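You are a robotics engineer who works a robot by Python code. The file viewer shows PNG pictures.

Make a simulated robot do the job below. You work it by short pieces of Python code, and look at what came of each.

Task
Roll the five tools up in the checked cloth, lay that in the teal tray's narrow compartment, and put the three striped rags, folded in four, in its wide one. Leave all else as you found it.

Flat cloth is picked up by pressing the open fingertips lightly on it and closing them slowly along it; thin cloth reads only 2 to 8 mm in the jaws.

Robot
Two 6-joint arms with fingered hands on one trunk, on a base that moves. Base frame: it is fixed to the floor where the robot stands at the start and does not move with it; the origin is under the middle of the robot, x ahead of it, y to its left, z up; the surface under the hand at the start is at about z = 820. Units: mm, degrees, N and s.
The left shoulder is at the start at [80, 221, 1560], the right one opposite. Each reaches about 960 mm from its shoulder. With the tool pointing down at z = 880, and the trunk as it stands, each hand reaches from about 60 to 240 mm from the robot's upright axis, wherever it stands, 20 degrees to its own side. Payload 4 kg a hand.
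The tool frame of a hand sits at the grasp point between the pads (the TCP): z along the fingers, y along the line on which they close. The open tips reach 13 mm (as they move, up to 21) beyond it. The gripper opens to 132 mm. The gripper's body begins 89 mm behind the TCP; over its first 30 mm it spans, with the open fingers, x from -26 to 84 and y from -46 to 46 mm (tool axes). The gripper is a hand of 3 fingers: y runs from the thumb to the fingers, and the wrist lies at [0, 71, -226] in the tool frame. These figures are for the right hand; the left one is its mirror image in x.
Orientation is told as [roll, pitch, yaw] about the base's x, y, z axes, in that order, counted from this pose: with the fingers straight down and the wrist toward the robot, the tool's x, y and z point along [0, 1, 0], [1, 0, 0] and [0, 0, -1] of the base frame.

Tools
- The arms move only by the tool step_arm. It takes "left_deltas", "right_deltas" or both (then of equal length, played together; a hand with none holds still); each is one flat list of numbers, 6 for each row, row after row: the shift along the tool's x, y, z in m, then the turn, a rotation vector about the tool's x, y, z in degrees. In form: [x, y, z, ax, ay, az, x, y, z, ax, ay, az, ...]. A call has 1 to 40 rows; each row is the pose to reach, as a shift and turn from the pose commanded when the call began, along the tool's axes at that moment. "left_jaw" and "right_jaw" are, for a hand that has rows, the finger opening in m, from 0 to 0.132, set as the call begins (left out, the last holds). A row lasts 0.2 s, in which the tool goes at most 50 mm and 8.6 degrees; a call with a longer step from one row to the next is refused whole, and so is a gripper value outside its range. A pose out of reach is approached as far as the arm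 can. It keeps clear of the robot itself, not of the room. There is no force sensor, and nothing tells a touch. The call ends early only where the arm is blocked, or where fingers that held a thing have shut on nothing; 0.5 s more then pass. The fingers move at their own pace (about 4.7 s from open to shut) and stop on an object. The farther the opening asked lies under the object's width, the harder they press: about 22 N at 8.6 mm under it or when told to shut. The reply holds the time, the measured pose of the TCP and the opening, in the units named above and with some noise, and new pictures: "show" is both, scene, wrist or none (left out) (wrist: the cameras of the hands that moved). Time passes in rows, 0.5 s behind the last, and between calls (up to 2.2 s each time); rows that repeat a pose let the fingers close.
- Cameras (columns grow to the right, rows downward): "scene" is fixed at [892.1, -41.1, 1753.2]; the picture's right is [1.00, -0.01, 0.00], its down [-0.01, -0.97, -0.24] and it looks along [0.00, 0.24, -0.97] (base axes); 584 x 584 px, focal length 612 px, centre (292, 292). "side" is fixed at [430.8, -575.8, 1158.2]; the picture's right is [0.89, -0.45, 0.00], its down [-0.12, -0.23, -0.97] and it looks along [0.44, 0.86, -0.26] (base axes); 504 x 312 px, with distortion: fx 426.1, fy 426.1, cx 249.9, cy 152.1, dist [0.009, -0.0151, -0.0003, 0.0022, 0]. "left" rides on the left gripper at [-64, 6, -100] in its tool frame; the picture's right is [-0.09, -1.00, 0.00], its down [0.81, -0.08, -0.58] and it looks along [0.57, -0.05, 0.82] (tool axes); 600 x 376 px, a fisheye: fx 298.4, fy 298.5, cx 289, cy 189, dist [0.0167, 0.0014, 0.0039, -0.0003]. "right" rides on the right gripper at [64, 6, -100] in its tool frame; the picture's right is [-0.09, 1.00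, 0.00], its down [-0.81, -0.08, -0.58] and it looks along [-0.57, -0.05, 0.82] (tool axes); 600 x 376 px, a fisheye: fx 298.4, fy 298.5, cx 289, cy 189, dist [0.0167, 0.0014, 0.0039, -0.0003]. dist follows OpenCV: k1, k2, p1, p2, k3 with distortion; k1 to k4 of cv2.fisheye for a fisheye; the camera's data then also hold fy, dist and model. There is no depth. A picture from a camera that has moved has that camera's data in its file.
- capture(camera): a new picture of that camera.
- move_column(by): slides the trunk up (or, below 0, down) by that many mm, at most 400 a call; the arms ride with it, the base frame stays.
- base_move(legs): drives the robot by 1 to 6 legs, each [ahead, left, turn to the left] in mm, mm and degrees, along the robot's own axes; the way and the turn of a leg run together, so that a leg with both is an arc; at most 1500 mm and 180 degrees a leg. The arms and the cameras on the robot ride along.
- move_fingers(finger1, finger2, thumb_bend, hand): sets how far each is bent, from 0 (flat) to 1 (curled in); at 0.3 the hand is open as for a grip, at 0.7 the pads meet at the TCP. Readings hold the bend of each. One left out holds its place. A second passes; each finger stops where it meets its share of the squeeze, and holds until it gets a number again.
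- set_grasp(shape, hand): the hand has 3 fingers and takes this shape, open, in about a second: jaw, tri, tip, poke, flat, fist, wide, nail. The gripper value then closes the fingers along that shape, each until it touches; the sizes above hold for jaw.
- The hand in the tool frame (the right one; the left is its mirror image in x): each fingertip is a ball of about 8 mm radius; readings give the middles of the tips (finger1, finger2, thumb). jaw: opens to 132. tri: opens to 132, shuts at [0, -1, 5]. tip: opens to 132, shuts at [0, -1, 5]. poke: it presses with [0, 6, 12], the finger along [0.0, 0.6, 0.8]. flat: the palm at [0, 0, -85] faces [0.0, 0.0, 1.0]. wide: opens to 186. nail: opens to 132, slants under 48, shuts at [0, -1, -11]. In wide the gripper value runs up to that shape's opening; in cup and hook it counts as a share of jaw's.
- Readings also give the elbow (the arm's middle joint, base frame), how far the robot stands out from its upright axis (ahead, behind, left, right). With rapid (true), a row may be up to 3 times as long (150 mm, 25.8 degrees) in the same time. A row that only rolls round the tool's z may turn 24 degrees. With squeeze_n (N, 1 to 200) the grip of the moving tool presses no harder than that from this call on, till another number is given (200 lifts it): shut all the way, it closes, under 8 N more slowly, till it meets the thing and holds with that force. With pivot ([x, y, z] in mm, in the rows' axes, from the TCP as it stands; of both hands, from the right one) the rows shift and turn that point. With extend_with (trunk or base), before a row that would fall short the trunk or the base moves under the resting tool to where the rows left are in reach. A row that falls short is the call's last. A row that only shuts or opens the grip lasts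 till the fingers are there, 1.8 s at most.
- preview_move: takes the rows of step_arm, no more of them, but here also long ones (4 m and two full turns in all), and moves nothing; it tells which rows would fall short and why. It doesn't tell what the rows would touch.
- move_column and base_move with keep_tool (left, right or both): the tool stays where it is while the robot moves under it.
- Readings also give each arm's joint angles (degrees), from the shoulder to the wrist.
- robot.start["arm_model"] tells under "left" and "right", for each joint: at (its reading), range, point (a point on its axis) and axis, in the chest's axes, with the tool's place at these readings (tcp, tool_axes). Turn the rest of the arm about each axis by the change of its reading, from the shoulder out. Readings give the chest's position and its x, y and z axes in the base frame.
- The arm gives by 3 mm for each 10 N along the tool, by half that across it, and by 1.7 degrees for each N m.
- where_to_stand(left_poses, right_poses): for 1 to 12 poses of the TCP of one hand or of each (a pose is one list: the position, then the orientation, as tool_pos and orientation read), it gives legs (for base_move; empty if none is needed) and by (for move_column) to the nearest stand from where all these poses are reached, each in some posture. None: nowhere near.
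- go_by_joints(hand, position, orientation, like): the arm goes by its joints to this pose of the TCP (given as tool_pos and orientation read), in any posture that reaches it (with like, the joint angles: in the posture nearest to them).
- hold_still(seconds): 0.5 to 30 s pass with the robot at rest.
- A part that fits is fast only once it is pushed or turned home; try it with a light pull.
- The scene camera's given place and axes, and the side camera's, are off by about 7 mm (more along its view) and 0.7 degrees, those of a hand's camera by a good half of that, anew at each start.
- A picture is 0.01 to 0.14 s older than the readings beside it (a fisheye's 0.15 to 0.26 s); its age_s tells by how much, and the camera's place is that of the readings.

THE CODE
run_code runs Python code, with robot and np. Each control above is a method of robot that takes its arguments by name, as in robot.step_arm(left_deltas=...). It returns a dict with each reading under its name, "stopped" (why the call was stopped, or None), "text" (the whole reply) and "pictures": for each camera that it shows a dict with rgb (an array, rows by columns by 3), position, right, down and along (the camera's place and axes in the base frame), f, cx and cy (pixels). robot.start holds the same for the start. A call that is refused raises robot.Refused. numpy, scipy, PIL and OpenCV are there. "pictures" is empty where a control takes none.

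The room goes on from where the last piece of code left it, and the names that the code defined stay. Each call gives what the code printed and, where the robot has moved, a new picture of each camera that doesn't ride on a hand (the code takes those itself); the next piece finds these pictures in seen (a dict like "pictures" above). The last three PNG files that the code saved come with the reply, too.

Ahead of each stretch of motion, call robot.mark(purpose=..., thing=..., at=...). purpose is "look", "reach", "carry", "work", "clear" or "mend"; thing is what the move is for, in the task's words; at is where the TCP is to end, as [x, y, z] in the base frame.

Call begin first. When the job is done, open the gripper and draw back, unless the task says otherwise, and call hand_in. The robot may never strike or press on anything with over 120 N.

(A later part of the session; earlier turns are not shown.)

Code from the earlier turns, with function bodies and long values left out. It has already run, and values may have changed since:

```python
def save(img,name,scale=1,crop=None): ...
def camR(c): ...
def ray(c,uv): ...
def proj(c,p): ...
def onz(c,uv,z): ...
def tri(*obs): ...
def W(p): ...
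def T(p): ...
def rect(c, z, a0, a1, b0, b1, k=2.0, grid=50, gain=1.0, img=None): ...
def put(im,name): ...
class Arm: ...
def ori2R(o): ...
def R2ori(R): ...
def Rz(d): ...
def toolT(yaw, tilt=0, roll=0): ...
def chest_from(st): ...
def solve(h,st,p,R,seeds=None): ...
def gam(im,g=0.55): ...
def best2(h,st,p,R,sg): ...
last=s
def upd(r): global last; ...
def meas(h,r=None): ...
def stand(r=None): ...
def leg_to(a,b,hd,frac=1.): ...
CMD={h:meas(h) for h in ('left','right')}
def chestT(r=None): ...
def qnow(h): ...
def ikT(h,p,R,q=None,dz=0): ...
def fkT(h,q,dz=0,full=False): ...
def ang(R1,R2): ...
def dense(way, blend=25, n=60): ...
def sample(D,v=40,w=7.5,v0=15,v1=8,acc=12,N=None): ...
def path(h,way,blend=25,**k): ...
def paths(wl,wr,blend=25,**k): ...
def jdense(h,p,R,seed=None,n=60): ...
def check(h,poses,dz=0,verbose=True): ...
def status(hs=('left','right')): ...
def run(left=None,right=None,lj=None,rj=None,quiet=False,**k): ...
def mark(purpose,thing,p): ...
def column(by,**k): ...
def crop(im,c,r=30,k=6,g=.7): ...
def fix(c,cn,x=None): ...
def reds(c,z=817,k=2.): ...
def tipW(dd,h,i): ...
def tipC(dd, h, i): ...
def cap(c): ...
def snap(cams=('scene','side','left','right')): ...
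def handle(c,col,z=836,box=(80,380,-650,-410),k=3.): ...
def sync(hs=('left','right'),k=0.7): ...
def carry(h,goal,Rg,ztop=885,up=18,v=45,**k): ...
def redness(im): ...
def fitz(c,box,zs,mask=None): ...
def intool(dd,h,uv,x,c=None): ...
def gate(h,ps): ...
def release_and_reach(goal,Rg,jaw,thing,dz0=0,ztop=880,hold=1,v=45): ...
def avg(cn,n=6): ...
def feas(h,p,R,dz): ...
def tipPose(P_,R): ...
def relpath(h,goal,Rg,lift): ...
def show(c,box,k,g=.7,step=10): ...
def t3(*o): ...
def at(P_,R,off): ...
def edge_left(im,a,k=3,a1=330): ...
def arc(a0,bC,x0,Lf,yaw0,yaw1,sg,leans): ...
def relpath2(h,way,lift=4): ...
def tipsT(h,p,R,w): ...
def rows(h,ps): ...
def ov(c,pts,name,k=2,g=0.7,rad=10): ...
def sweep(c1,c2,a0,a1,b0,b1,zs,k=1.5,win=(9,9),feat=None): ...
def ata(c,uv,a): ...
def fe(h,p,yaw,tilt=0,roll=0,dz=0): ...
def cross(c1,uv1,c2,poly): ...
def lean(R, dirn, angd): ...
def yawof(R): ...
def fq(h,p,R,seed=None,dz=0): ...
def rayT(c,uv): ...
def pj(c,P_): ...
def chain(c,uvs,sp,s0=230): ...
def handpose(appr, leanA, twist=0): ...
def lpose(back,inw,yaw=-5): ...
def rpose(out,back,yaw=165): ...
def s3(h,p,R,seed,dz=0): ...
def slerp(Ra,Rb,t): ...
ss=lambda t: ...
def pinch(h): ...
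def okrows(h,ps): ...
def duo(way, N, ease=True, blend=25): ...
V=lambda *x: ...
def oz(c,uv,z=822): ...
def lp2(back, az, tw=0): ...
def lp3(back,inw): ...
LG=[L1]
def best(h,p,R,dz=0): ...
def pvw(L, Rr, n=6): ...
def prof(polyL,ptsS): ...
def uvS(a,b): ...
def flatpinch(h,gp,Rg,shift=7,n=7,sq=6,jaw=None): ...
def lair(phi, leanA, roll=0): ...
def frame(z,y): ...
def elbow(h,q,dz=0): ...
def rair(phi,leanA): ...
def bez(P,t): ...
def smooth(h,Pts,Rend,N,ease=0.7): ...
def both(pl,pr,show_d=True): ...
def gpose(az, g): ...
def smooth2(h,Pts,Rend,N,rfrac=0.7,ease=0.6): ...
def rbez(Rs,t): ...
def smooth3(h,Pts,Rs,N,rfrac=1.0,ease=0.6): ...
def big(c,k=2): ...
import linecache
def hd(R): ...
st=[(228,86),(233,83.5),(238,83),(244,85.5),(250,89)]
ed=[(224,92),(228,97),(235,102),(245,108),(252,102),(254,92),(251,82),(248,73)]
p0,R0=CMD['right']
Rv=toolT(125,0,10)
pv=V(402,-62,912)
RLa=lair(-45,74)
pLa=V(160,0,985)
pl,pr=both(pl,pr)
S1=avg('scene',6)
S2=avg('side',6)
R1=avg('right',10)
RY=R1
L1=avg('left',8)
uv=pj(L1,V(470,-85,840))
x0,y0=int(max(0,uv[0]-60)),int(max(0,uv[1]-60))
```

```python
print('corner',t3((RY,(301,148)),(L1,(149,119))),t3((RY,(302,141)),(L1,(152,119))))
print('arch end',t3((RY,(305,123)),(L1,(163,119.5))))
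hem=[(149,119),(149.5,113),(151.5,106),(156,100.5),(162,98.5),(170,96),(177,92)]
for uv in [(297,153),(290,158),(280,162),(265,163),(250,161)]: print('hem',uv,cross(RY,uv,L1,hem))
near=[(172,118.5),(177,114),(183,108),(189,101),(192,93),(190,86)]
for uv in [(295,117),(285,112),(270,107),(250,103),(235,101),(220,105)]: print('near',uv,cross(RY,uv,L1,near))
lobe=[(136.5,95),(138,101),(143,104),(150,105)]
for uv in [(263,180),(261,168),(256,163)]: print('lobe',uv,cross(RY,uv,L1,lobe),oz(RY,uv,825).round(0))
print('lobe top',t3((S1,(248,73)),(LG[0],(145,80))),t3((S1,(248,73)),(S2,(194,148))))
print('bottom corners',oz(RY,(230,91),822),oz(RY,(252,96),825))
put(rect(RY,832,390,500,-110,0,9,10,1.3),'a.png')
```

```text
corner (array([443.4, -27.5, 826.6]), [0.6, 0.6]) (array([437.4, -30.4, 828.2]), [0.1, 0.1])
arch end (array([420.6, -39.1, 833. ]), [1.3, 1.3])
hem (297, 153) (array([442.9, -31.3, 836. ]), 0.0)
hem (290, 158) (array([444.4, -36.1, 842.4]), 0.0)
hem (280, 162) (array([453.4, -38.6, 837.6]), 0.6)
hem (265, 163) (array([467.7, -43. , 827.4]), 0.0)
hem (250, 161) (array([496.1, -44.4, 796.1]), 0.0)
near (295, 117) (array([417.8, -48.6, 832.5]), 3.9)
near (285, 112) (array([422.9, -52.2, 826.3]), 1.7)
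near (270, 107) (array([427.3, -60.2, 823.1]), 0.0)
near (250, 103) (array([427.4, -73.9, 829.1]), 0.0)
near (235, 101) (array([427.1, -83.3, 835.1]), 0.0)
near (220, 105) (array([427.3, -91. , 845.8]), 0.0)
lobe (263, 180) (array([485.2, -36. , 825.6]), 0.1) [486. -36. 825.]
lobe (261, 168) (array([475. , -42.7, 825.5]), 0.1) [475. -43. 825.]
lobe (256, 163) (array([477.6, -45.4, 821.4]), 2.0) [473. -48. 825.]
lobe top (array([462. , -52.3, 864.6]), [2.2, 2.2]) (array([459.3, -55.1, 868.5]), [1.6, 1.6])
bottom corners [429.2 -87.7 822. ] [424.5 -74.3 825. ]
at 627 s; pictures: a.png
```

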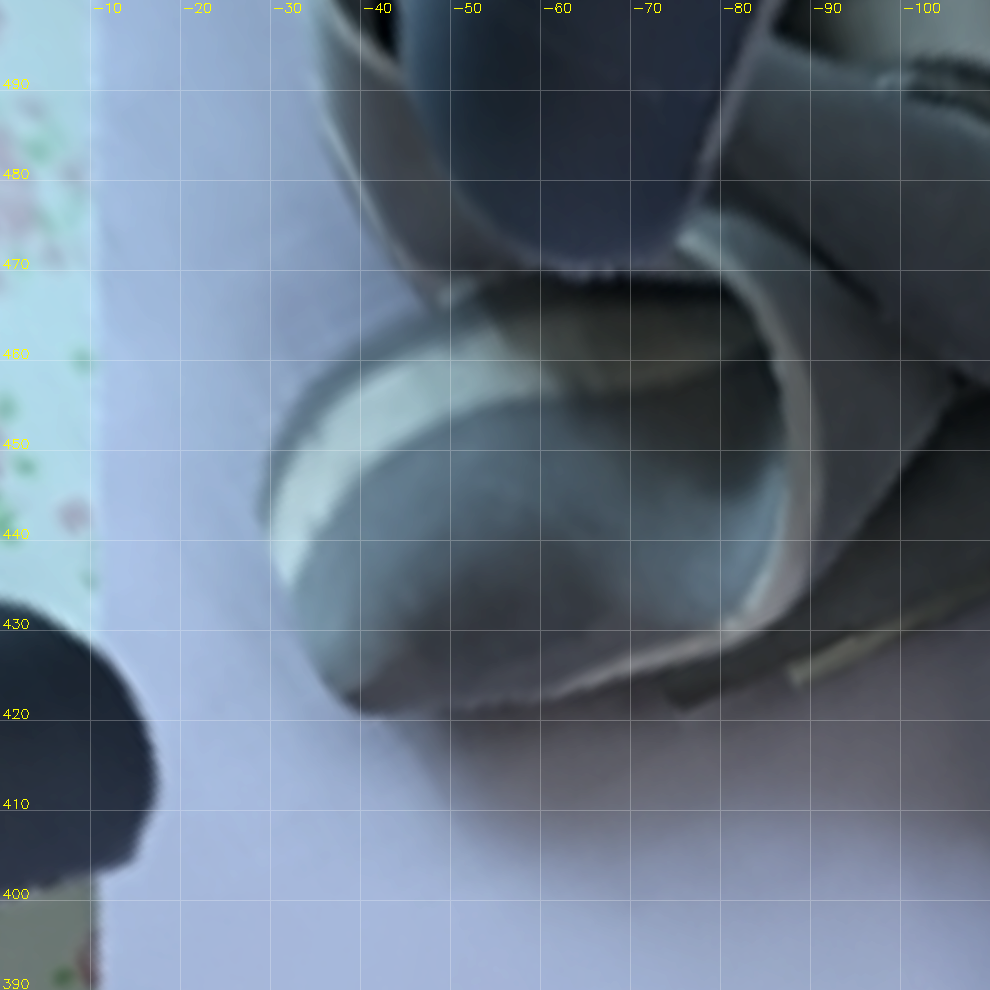

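```python
Rg=toolT(180,0); gp=V(434,-38,834.0)
for t_ in tipsT('right',gp,Rg,35): print(t_.round(1))
print(s3('right',gp,Rg,[-20,50,40,-30,-50,-150]))
pr=path('right',[(gp+V(-6,2,52),toolT(170,0,2)),(gp+V(-2,2,24),Rg)],blend=15,v=14,w=8,v0=6,v1=5,acc=4); gate('right',pr)
t=robot.preview_move(right_deltas=rows('right',pr+[(gp,Rg)]))['text'].split('\n')[0]; print(t)
if t.startswith('every'):
    r=run(right=pr,rj=35)
    R1=avg('right',4); L1=avg('left',3)
    ov(R1,tipsT('right',gp,Rg,35)+[V(443.4,-27.5,826.6)],'a.png'); put(show(L1,(115,30,235,150),8,0.65,10),'b.png')
```

```text
[408.5 -50.  829. ]
[408.5 -26.  829. ]
[459.5 -38.  830. ]
46/-16/-55/-155
right rows 10 min margin 16 err 0.0 q end [ -25.   45.   51.  -15.  -59. -156.] elbow min 51 j6 -87..-59
every row is in reach
right pos [432.7 -37.  859. ] err [ 0.7 -1.   1. ] ang err 0.3 w 35.2 tips [[11.5, 25.6, 5.9], [-12.2, 25.6, 4.9], [0.0, -26.8, 4.0]] q [ -25.   44.   54.  -15.  -60. -156.]
t 629.9 stopped None chest z 1322.2
wall 4
at 630 s; pictures: scene, side, a.png, b.png
```

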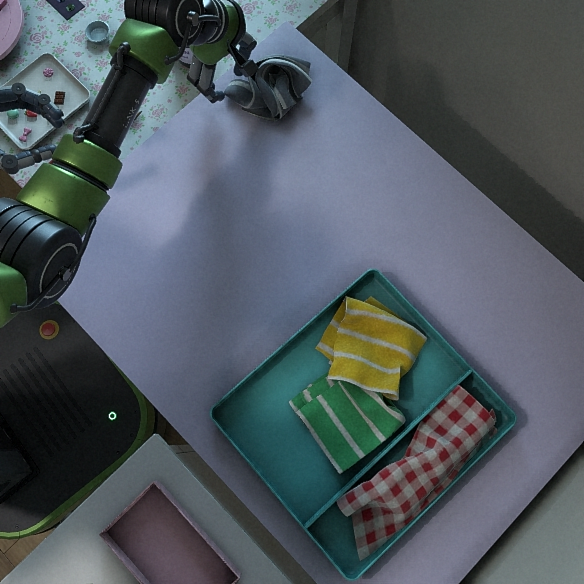

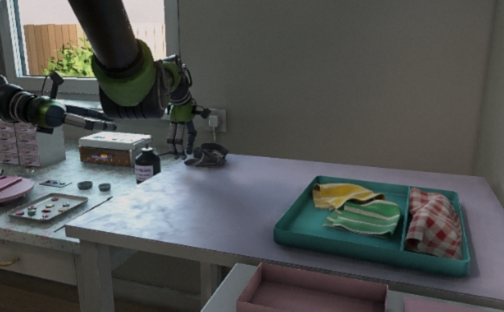

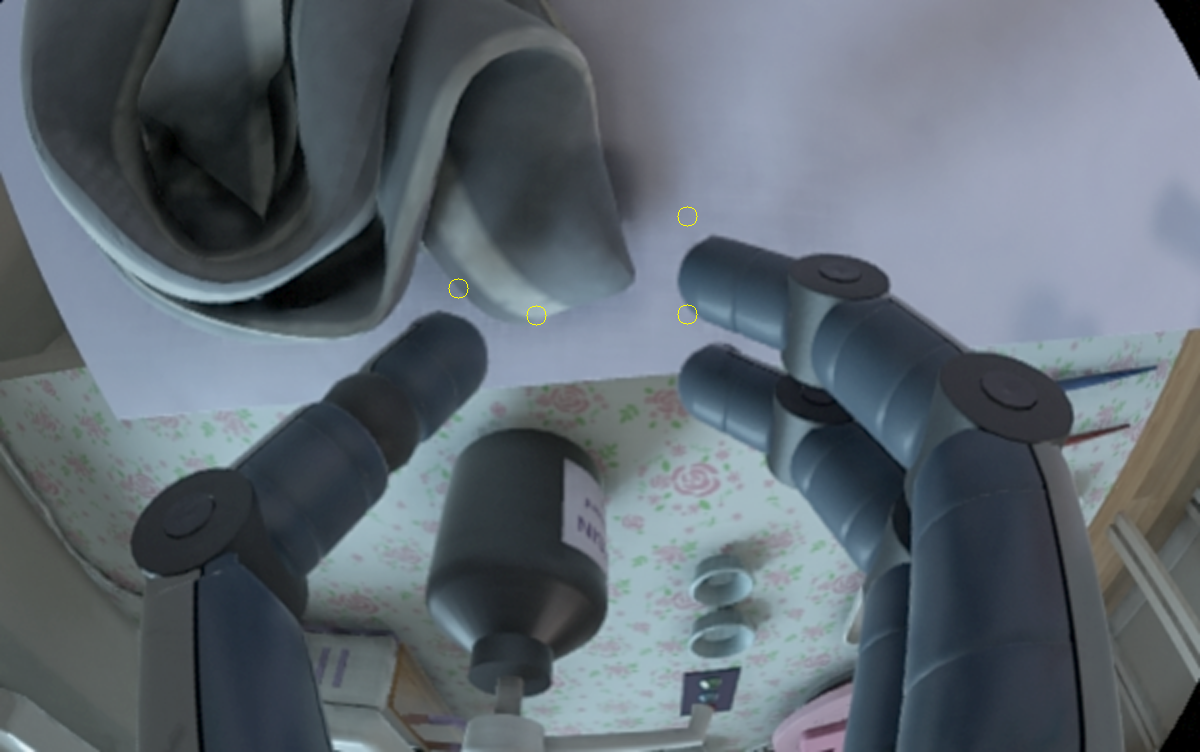

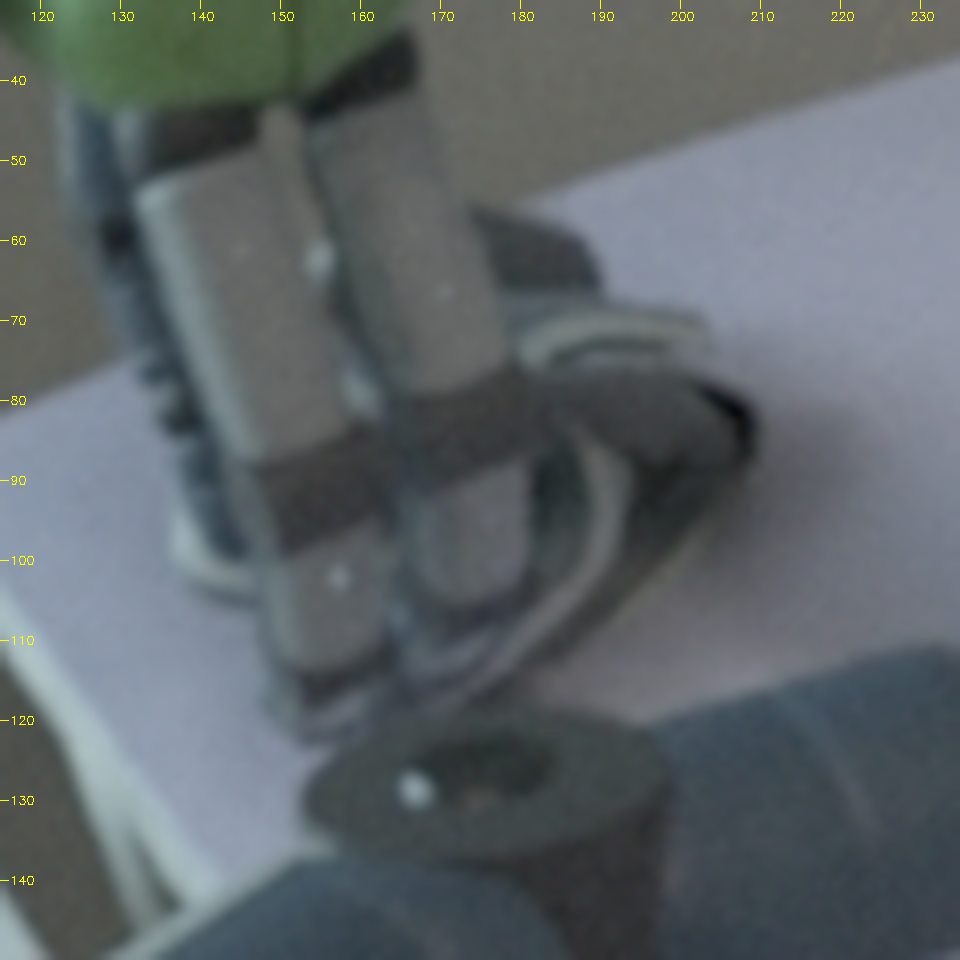

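```python
RZ=R1
print('corner',t3((RZ,(263,160)),(RY,(301,148))),'stripe end',t3((RZ,(282,154)),(RY,(302,141))),'bend',t3((RZ,(317,140)),(RY,(304,122))))
hemY=[(301,148),(297,153),(290,158),(280,162),(265,163),(250,161)]
for uv in [(250,158),(235,148),(222,135),(212,122)]: print('hem',uv,cross(RZ,uv,RY,hemY))
nearY=[(304,122),(295,117),(285,112),(270,107),(250,103),(235,101),(220,105)]
for uv in [(313,120),(307,100),(301,75),(297,45)]: print('near',uv,cross(RZ,uv,RY,nearY))
print('lobe',t3((RZ,(185,165)),(S1,(248,73))))
put(show(RZ,(190,10,340,175),6.5,0.6,10),'a.png')
```

```text
corner (array([446.5, -24.9, 823. ]), [0.5, 0.5]) stripe end (array([436.6, -30.8, 829.9]), [0.2, 0.2]) bend (array([420.8, -39.1, 834.5]), [0.5, 0.5])
hem (250, 158) (array([454. , -22.7, 816.6]), 0.0)
hem (235, 148) (array([455.8, -38.8, 836.3]), 0.1)
hem (222, 135) (array([460.1, -45.7, 836.6]), 0.0)
hem (212, 122) (array([463.6, -51.5, 835.1]), 0.0)
near (313, 120) (array([421.9, -46.4, 831.1]), 0.0)
near (307, 100) (array([423.8, -54.3, 827.9]), 0.1)
near (301, 75) (array([425.5, -65.4, 828.4]), 0.1)
near (297, 45) (array([426.2, -78.8, 834. ]), 0.0)
lobe (array([ 424. , -101.5,  956.7]), [2.0, 2.0])
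at 630 s; pictures: a.png
```

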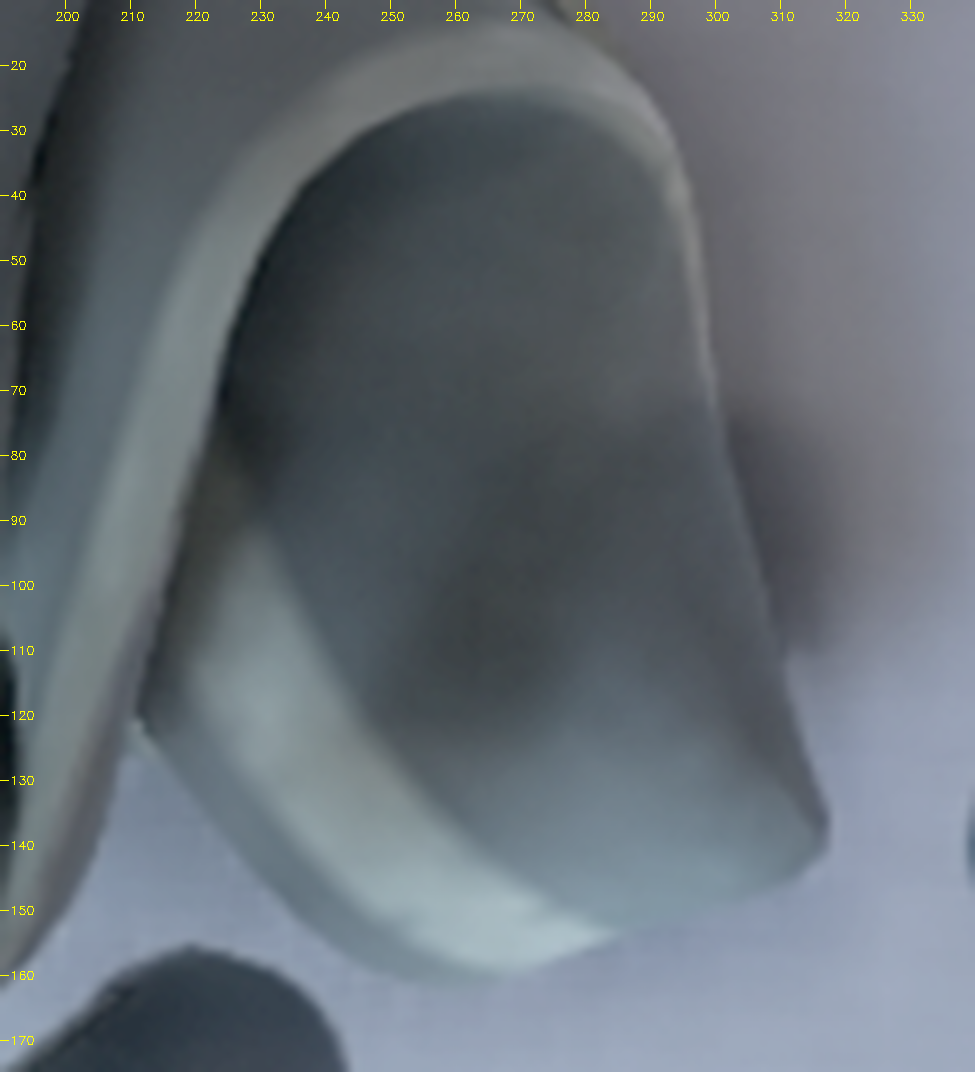

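```python
gp=V(435,-40,833.8)
pr=path('right',[(gp+V(0,1,10),Rg),(gp,Rg)],blend=5,v=9,w=5,v0=6,v1=2.5,acc=4); gate('right',pr)
r=run(right=pr,quiet=True)
R1=avg('right',2); ov(R1,[],'a.png')
r=run(right=[(gp,Rg)]*8,rj=0,squeeze_n=6)
R1=avg('right',4); L1=avg('left',3)
ov(R1,[],'b.png'); put(show(L1,(115,30,235,150),8,0.65,10),'c.png')
```

```text
right rows 4 min margin 16 err 0.0 q end [ -25.   46.   46.  -16.  -54. -155.] elbow min 46 j6 -58..-54
right pos [435.4 -40.3 836.1] err [ 0.4 -0.3  2.3] ang err 0.3 w 0.0 tips [[12.6, 7.3, 7.0], [-12.4, 2.9, 6.2], [-0.1, -5.2, 4.9]] q [ -25.   44.   49.  -15.  -56. -156.]
t 634.6 stopped None chest z 1322.2
wall 11
at 635 s; pictures: scene, side, a.png, b.png, c.png
```

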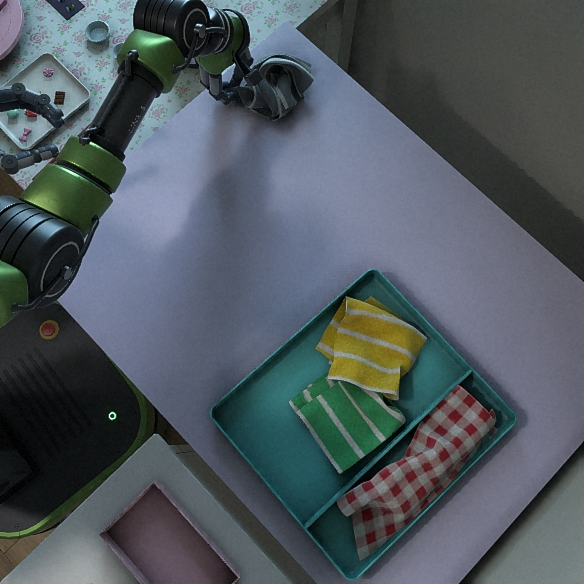

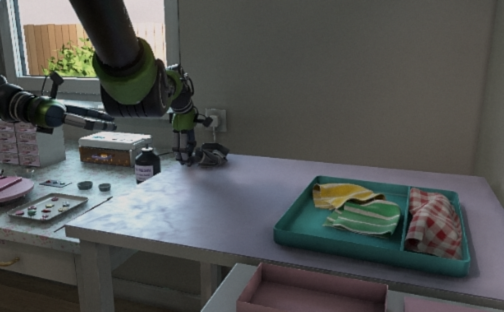

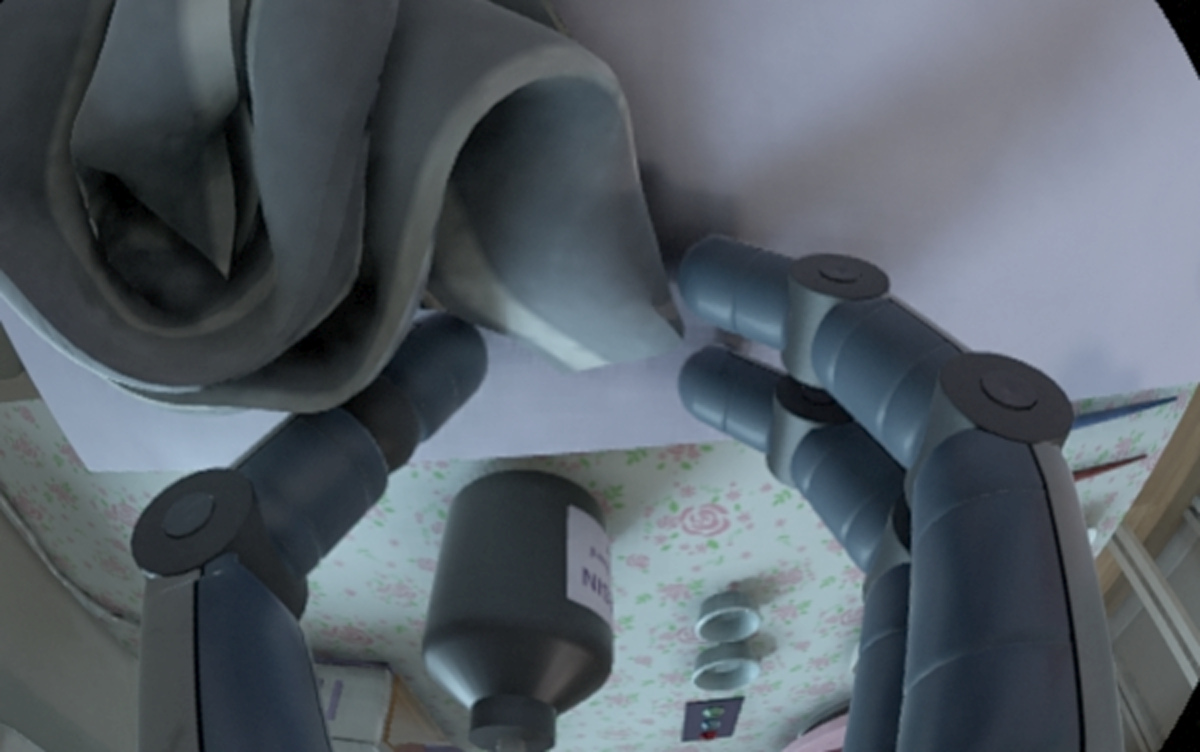

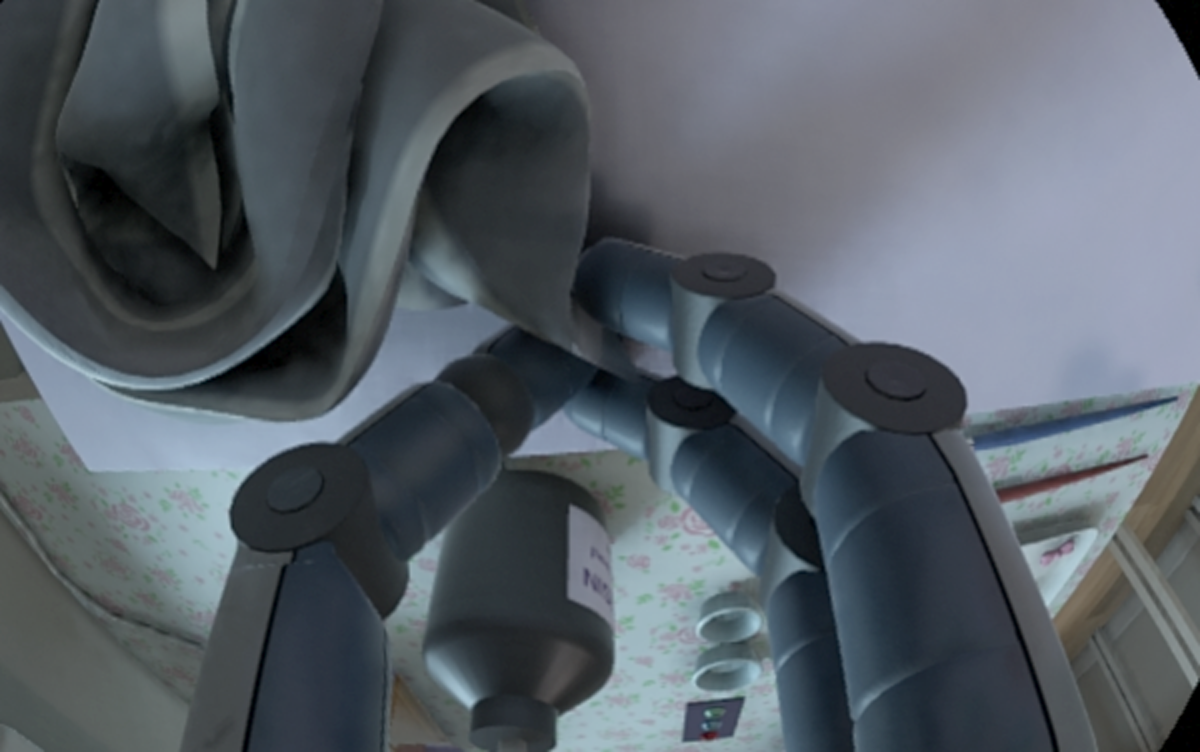

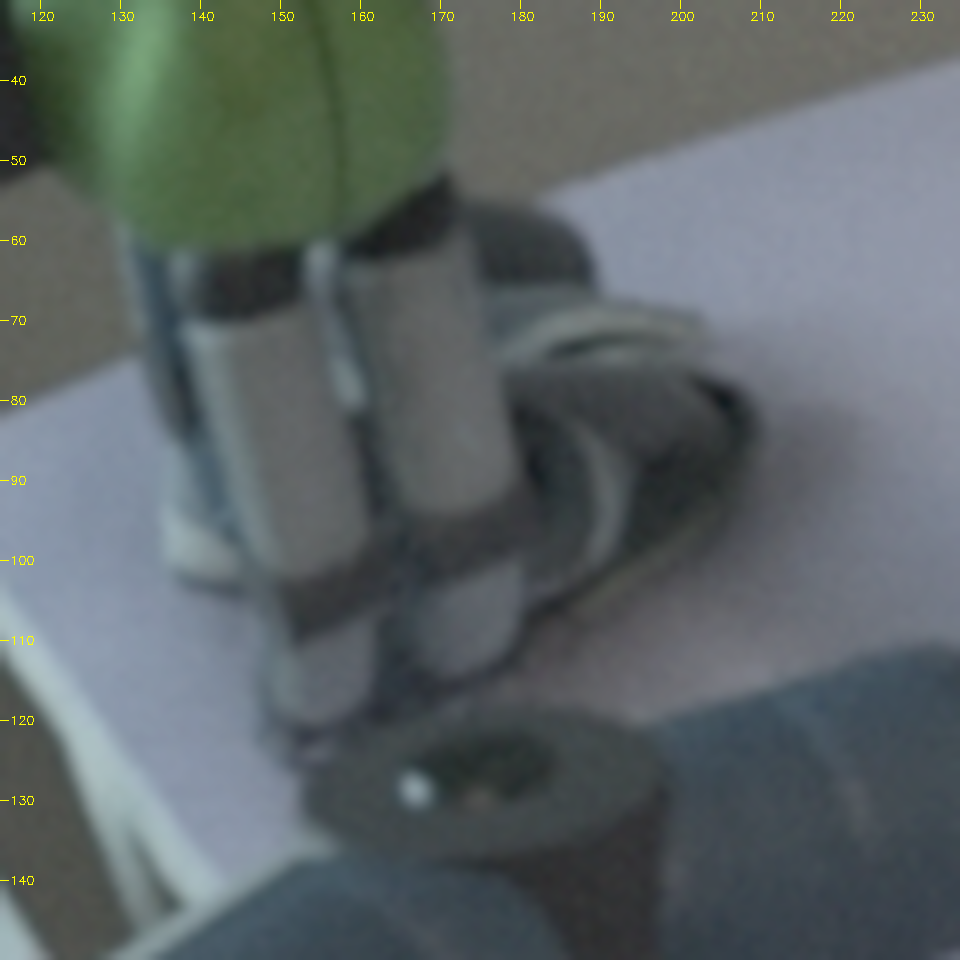

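```python
p0,R0=CMD['right']
pr=[(p0+V(0,0,2),R0),(p0+V(0,0,4),R0)]
pr+=sample(dense([pr[-1],(p0+V(-2,-4,30),toolT(176,2,2)),(p0+V(-14,-22,72),toolT(158,2,8))],15),v=15,w=6,v0=4,v1=8,acc=4); gate('right',pr)
mark('carry','grey striped rag',V(260,-200,1100))
r=run(right=pr,rj=0,squeeze_n=11)
R1=avg('right',3); L1=avg('left',3); S2=avg('side',3)
ov(R1,[],'a.png'); ov(L1,[],'b.png')
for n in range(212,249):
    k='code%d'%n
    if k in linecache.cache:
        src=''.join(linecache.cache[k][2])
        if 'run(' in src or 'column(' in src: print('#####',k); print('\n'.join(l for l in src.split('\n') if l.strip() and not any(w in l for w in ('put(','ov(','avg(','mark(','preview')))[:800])
```

```text
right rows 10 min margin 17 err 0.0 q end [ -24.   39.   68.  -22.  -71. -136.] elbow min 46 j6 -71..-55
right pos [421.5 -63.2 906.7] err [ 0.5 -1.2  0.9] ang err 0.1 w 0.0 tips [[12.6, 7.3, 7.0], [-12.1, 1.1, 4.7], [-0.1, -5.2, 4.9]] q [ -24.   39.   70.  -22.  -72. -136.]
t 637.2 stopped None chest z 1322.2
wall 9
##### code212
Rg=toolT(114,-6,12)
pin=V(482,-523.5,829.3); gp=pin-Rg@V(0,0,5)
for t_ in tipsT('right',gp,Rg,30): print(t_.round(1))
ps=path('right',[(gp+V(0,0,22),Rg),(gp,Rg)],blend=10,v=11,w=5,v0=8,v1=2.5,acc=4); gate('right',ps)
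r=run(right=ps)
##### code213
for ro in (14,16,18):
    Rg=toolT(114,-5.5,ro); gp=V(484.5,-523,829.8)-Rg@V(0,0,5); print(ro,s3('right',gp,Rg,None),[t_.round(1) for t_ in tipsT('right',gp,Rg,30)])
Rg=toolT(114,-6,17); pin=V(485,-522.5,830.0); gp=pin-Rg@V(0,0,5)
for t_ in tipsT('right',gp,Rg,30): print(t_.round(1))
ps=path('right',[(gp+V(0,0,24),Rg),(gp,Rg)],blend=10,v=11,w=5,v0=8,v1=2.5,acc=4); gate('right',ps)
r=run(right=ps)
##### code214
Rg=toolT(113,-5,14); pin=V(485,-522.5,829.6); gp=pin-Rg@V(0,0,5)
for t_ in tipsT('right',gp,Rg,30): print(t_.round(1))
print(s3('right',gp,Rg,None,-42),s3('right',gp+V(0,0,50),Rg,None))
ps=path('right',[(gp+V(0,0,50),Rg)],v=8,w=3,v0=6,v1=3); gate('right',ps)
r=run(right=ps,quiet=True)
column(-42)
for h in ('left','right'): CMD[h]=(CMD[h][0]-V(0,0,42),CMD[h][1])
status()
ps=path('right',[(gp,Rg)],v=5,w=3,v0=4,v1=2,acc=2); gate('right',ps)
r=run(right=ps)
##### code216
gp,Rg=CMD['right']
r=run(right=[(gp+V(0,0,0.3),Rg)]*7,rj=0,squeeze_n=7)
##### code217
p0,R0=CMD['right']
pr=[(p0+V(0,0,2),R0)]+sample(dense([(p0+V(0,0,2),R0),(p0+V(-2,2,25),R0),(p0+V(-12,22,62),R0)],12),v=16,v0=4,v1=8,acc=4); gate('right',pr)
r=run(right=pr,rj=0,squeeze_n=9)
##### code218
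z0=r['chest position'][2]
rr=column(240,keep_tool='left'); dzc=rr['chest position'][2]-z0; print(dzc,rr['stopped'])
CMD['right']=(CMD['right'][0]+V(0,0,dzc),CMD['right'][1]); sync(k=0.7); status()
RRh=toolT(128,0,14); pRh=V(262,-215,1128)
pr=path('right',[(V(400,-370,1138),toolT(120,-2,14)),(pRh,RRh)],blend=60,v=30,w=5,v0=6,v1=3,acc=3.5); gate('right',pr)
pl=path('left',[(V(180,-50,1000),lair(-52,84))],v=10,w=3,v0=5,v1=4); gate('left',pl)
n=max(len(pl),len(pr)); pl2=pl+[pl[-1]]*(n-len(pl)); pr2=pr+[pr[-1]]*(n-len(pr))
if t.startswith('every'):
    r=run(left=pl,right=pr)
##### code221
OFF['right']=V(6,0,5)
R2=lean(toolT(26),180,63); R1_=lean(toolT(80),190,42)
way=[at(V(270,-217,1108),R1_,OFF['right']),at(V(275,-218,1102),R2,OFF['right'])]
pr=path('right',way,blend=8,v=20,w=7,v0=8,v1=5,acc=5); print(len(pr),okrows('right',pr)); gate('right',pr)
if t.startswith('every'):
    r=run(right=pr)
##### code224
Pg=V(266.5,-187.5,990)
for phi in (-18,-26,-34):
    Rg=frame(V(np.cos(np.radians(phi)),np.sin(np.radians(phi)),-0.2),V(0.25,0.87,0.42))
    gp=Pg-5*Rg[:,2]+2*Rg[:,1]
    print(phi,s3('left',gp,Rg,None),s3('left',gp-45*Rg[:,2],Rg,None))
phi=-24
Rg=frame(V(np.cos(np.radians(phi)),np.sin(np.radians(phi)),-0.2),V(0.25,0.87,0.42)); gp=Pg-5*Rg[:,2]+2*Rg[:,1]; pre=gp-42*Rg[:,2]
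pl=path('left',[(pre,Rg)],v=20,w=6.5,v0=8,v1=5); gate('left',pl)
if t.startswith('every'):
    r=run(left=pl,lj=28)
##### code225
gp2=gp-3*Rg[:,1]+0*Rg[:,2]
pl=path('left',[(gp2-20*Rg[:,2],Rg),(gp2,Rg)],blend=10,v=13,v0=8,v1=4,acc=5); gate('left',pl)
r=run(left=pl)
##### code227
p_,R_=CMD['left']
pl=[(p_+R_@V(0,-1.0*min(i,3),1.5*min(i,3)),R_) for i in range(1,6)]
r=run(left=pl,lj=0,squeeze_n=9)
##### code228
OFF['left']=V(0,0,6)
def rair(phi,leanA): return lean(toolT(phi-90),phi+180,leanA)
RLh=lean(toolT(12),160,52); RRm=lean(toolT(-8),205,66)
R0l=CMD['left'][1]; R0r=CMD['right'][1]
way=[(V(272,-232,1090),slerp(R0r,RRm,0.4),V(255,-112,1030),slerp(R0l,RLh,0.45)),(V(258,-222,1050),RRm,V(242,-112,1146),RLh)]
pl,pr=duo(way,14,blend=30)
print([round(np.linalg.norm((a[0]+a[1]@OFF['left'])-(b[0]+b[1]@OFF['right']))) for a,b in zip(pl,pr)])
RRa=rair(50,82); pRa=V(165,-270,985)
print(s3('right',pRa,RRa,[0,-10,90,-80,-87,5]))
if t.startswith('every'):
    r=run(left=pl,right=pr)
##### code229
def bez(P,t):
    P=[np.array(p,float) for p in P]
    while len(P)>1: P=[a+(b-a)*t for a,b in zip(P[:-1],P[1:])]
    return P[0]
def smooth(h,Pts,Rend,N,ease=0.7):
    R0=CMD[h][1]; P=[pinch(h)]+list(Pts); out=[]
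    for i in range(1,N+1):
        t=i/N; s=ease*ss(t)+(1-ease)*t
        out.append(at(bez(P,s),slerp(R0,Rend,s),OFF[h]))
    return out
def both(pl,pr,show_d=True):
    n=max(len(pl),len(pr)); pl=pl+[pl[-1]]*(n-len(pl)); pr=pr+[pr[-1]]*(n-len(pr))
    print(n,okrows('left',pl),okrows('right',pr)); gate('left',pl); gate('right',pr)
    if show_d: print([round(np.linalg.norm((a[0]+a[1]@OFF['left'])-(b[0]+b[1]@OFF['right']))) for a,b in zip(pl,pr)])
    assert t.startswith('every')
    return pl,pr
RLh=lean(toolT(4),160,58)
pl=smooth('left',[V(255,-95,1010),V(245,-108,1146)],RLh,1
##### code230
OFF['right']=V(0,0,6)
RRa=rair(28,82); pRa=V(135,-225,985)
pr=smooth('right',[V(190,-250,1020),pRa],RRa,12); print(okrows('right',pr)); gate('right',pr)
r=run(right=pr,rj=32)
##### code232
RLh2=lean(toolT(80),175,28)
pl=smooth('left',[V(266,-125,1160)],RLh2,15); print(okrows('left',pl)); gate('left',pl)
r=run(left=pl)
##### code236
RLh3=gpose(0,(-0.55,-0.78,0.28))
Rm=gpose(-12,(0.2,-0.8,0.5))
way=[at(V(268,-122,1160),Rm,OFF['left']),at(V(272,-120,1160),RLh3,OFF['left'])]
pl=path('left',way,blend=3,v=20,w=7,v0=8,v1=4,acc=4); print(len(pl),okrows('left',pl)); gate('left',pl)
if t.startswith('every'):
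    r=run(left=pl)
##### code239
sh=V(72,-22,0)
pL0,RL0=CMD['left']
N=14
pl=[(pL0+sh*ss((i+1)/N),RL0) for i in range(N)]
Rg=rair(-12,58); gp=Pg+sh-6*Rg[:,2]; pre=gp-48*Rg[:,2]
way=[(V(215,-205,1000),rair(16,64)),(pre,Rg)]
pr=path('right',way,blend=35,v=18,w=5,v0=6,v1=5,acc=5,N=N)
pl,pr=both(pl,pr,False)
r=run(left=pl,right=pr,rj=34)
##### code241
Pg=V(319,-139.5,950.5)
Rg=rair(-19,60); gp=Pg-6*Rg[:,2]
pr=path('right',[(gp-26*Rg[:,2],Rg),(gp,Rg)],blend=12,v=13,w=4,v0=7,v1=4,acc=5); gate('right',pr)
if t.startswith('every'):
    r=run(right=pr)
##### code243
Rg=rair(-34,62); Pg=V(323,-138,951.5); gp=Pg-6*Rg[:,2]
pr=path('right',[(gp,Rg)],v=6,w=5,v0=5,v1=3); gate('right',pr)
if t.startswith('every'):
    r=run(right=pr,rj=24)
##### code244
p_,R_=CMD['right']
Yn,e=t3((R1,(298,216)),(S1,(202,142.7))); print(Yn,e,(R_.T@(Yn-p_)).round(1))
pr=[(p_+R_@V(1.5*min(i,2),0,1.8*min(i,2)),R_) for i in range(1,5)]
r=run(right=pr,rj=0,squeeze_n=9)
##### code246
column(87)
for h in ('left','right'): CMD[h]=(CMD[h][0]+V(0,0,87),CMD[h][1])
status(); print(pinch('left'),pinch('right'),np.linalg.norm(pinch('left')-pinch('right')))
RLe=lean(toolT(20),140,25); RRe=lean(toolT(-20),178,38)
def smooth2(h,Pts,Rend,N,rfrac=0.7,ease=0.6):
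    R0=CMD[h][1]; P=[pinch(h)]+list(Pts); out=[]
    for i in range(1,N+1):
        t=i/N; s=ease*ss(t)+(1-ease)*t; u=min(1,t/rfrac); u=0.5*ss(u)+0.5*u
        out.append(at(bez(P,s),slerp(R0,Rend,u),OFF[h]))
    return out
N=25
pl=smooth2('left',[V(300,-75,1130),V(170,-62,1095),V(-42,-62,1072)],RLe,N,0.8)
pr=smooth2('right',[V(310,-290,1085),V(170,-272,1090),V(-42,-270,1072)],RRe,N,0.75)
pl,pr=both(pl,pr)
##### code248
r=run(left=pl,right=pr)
at 637 s; pictures: scene, side, a.png, b.png
```

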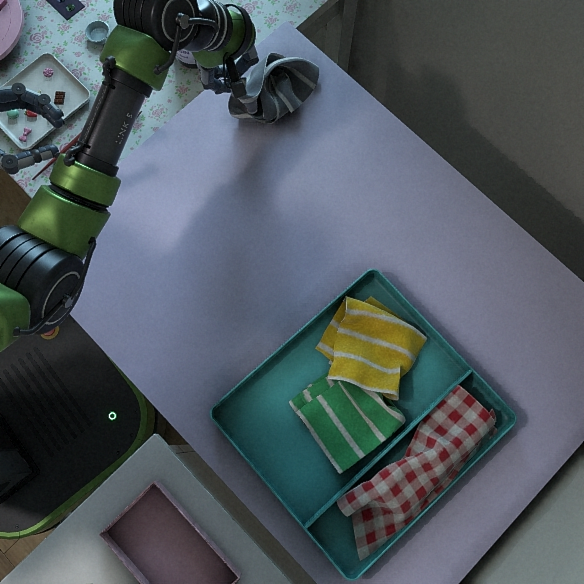

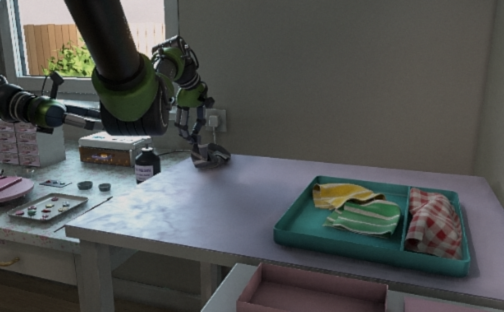

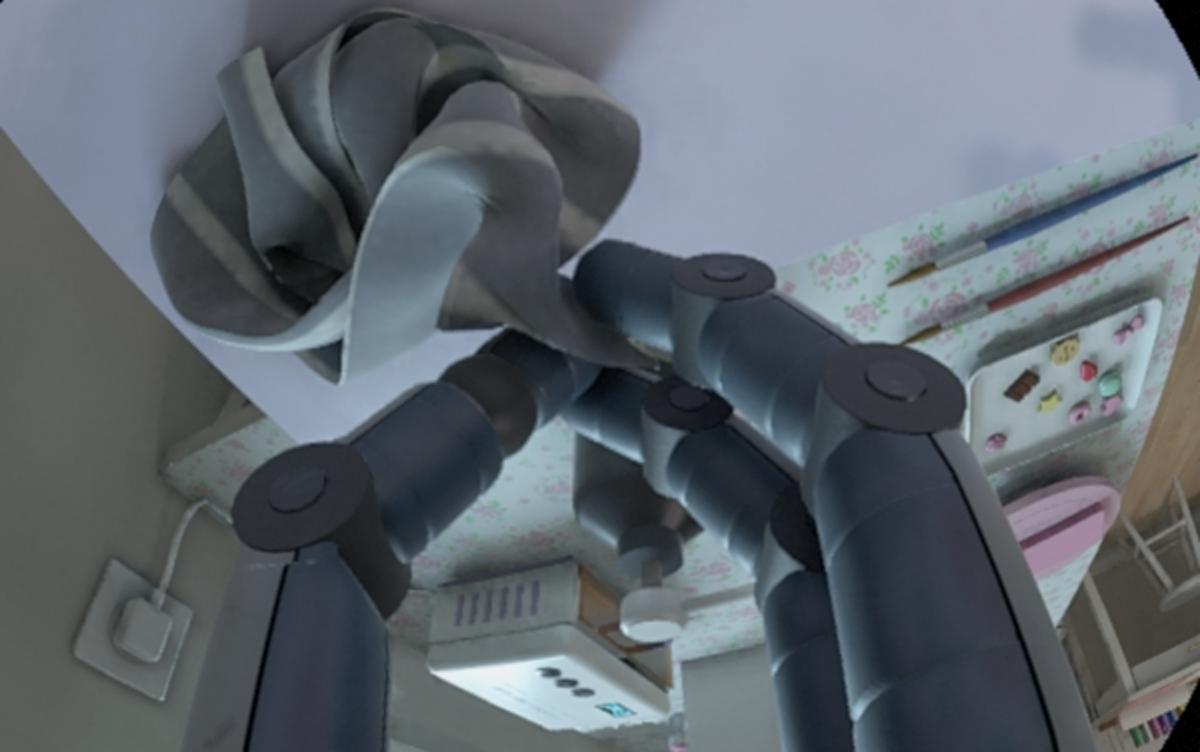

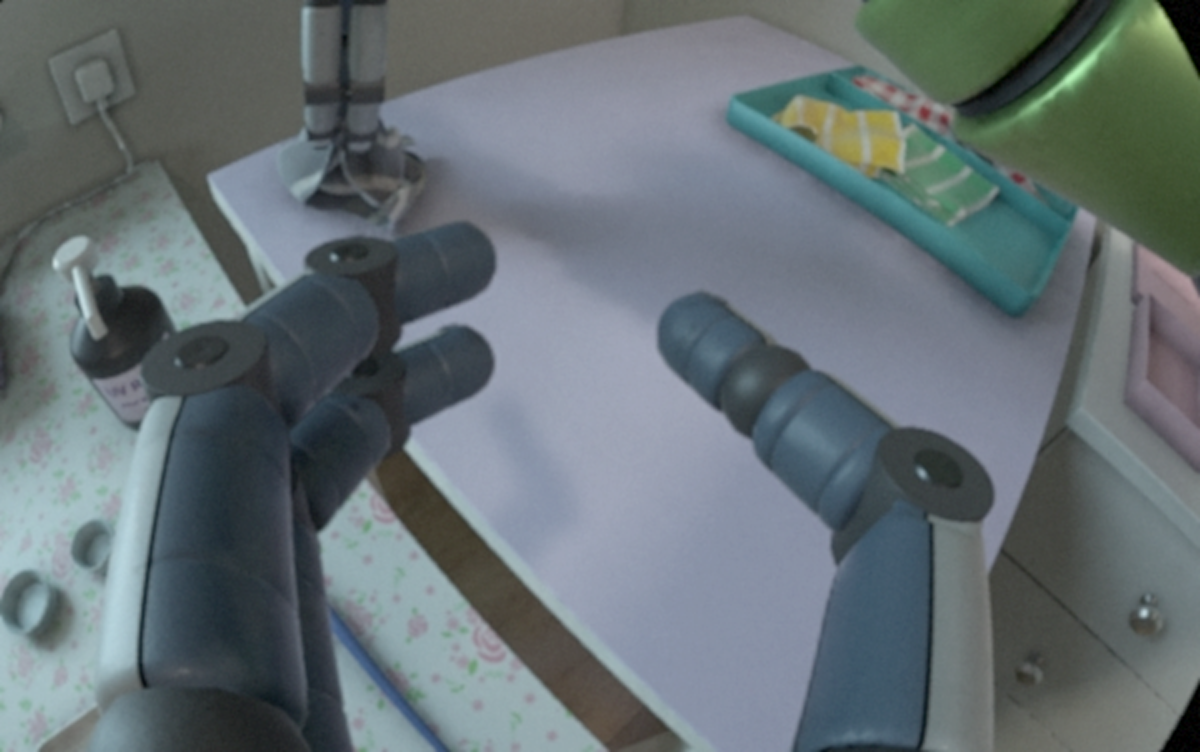

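```python
z0=last['chest position'][2]
rr=column(167,keep_tool='left'); dzc=rr['chest position'][2]-z0; print(dzc,rr['stopped'])
CMD['right']=(CMD['right'][0]+V(0,0,dzc),CMD['right'][1]); sync(k=0.7); status()
RRh=toolT(128,0,14); pRh=V(275,-205,1150)
pr=path('right',[(V(385,-110,1140),toolT(148,2,12)),(pRh,RRh)],blend=50,v=24,w=5,v0=6,v1=3,acc=3.5); gate('right',pr)
pl=path('left',[(V(172,-35,995),lair(-50,82))],v=8,w=3,v0=4,v1=4); gate('left',pl)
pl,pr=both(pl,pr)
r=run(left=pl,right=pr)
R1=avg('right',3); L1=avg('left',4); S2=avg('side',4); S1=avg('scene',3)
ov(R1,[],'a.png'); ov(L1,[],'b.png'); put(show(S2,(150,20,290,200),5.5,0.6,10),'c.png')
```

```text
166.20000000000005 None
left pos [160.8   0.  984.4] err [ 0.1 -0.  -0.2] ang err 0.0 w 32.2 tips [[-12.1, 23.1, 5.8], [11.9, 23.6, 5.3], [0.0, -24.5, 4.9]] q [ 10. -19. 103.  78. -90.   4.]
right pos [ 421.7  -62.8 1073.3] err [ 0.2 -0.3  0.4] ang err 0.0 w 0.0 tips [[12.6, 7.3, 7.0], [-12.1, 1.1, 4.7], [-0.1, -5.2, 4.9]] q [ -24.   39.   70.  -22.  -72. -136.]
t 640.2 stopped None chest z 1488.4
right rows 16 min margin 13 err 0.0 q end [ -15.   20.  116.  -30. -102. -128.] elbow min 70 j6 -102..-72
left rows 6 min margin 26 err 0.0 q end [  5. -14.  95.  84. -89.  -4.] elbow min 95 j6 -89..-89
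16 (np.float64(6.8), np.float64(1.7)) (np.float64(22.5), np.float64(3.2))
left rows 16 min margin 26 err 0.0 q end [  5. -14.  95.  84. -89.  -4.] elbow min 95 j6 -89..-89
right rows 16 min margin 13 err 0.0 q end [ -15.   20.  116.  -30. -102. -128.] elbow min 70 j6 -102..-72
[276, 272, 269, 265, 262, 258, 256, 252, 247, 244, 243, 244, 245, 246, 247, 247]
every row is in reach
left pos [171.6 -35.7 995. ] err [-0.4 -0.7  0. ] ang err 0.1 w 32.2 tips [[-12.1, 23.1, 5.8], [11.9, 23.6, 5.3], [0.0, -24.5, 4.9]] q [  5. -14.  96.  84. -89.  -3.]
right pos [ 274.9 -204.9 1150.5] err [-0.1  0.1  0.5] ang err 0.1 w 0.0 tips [[12.6, 7.3, 7.0], [-12.1, 1.1, 4.7], [-0.1, -5.2, 4.9]] q [ -15.   20.  117.  -30. -103. -128.]
t 645.4 stopped None chest z 1488.3
wall 15
at 647 s; pictures: scene, side, a.png, b.png, c.png
```

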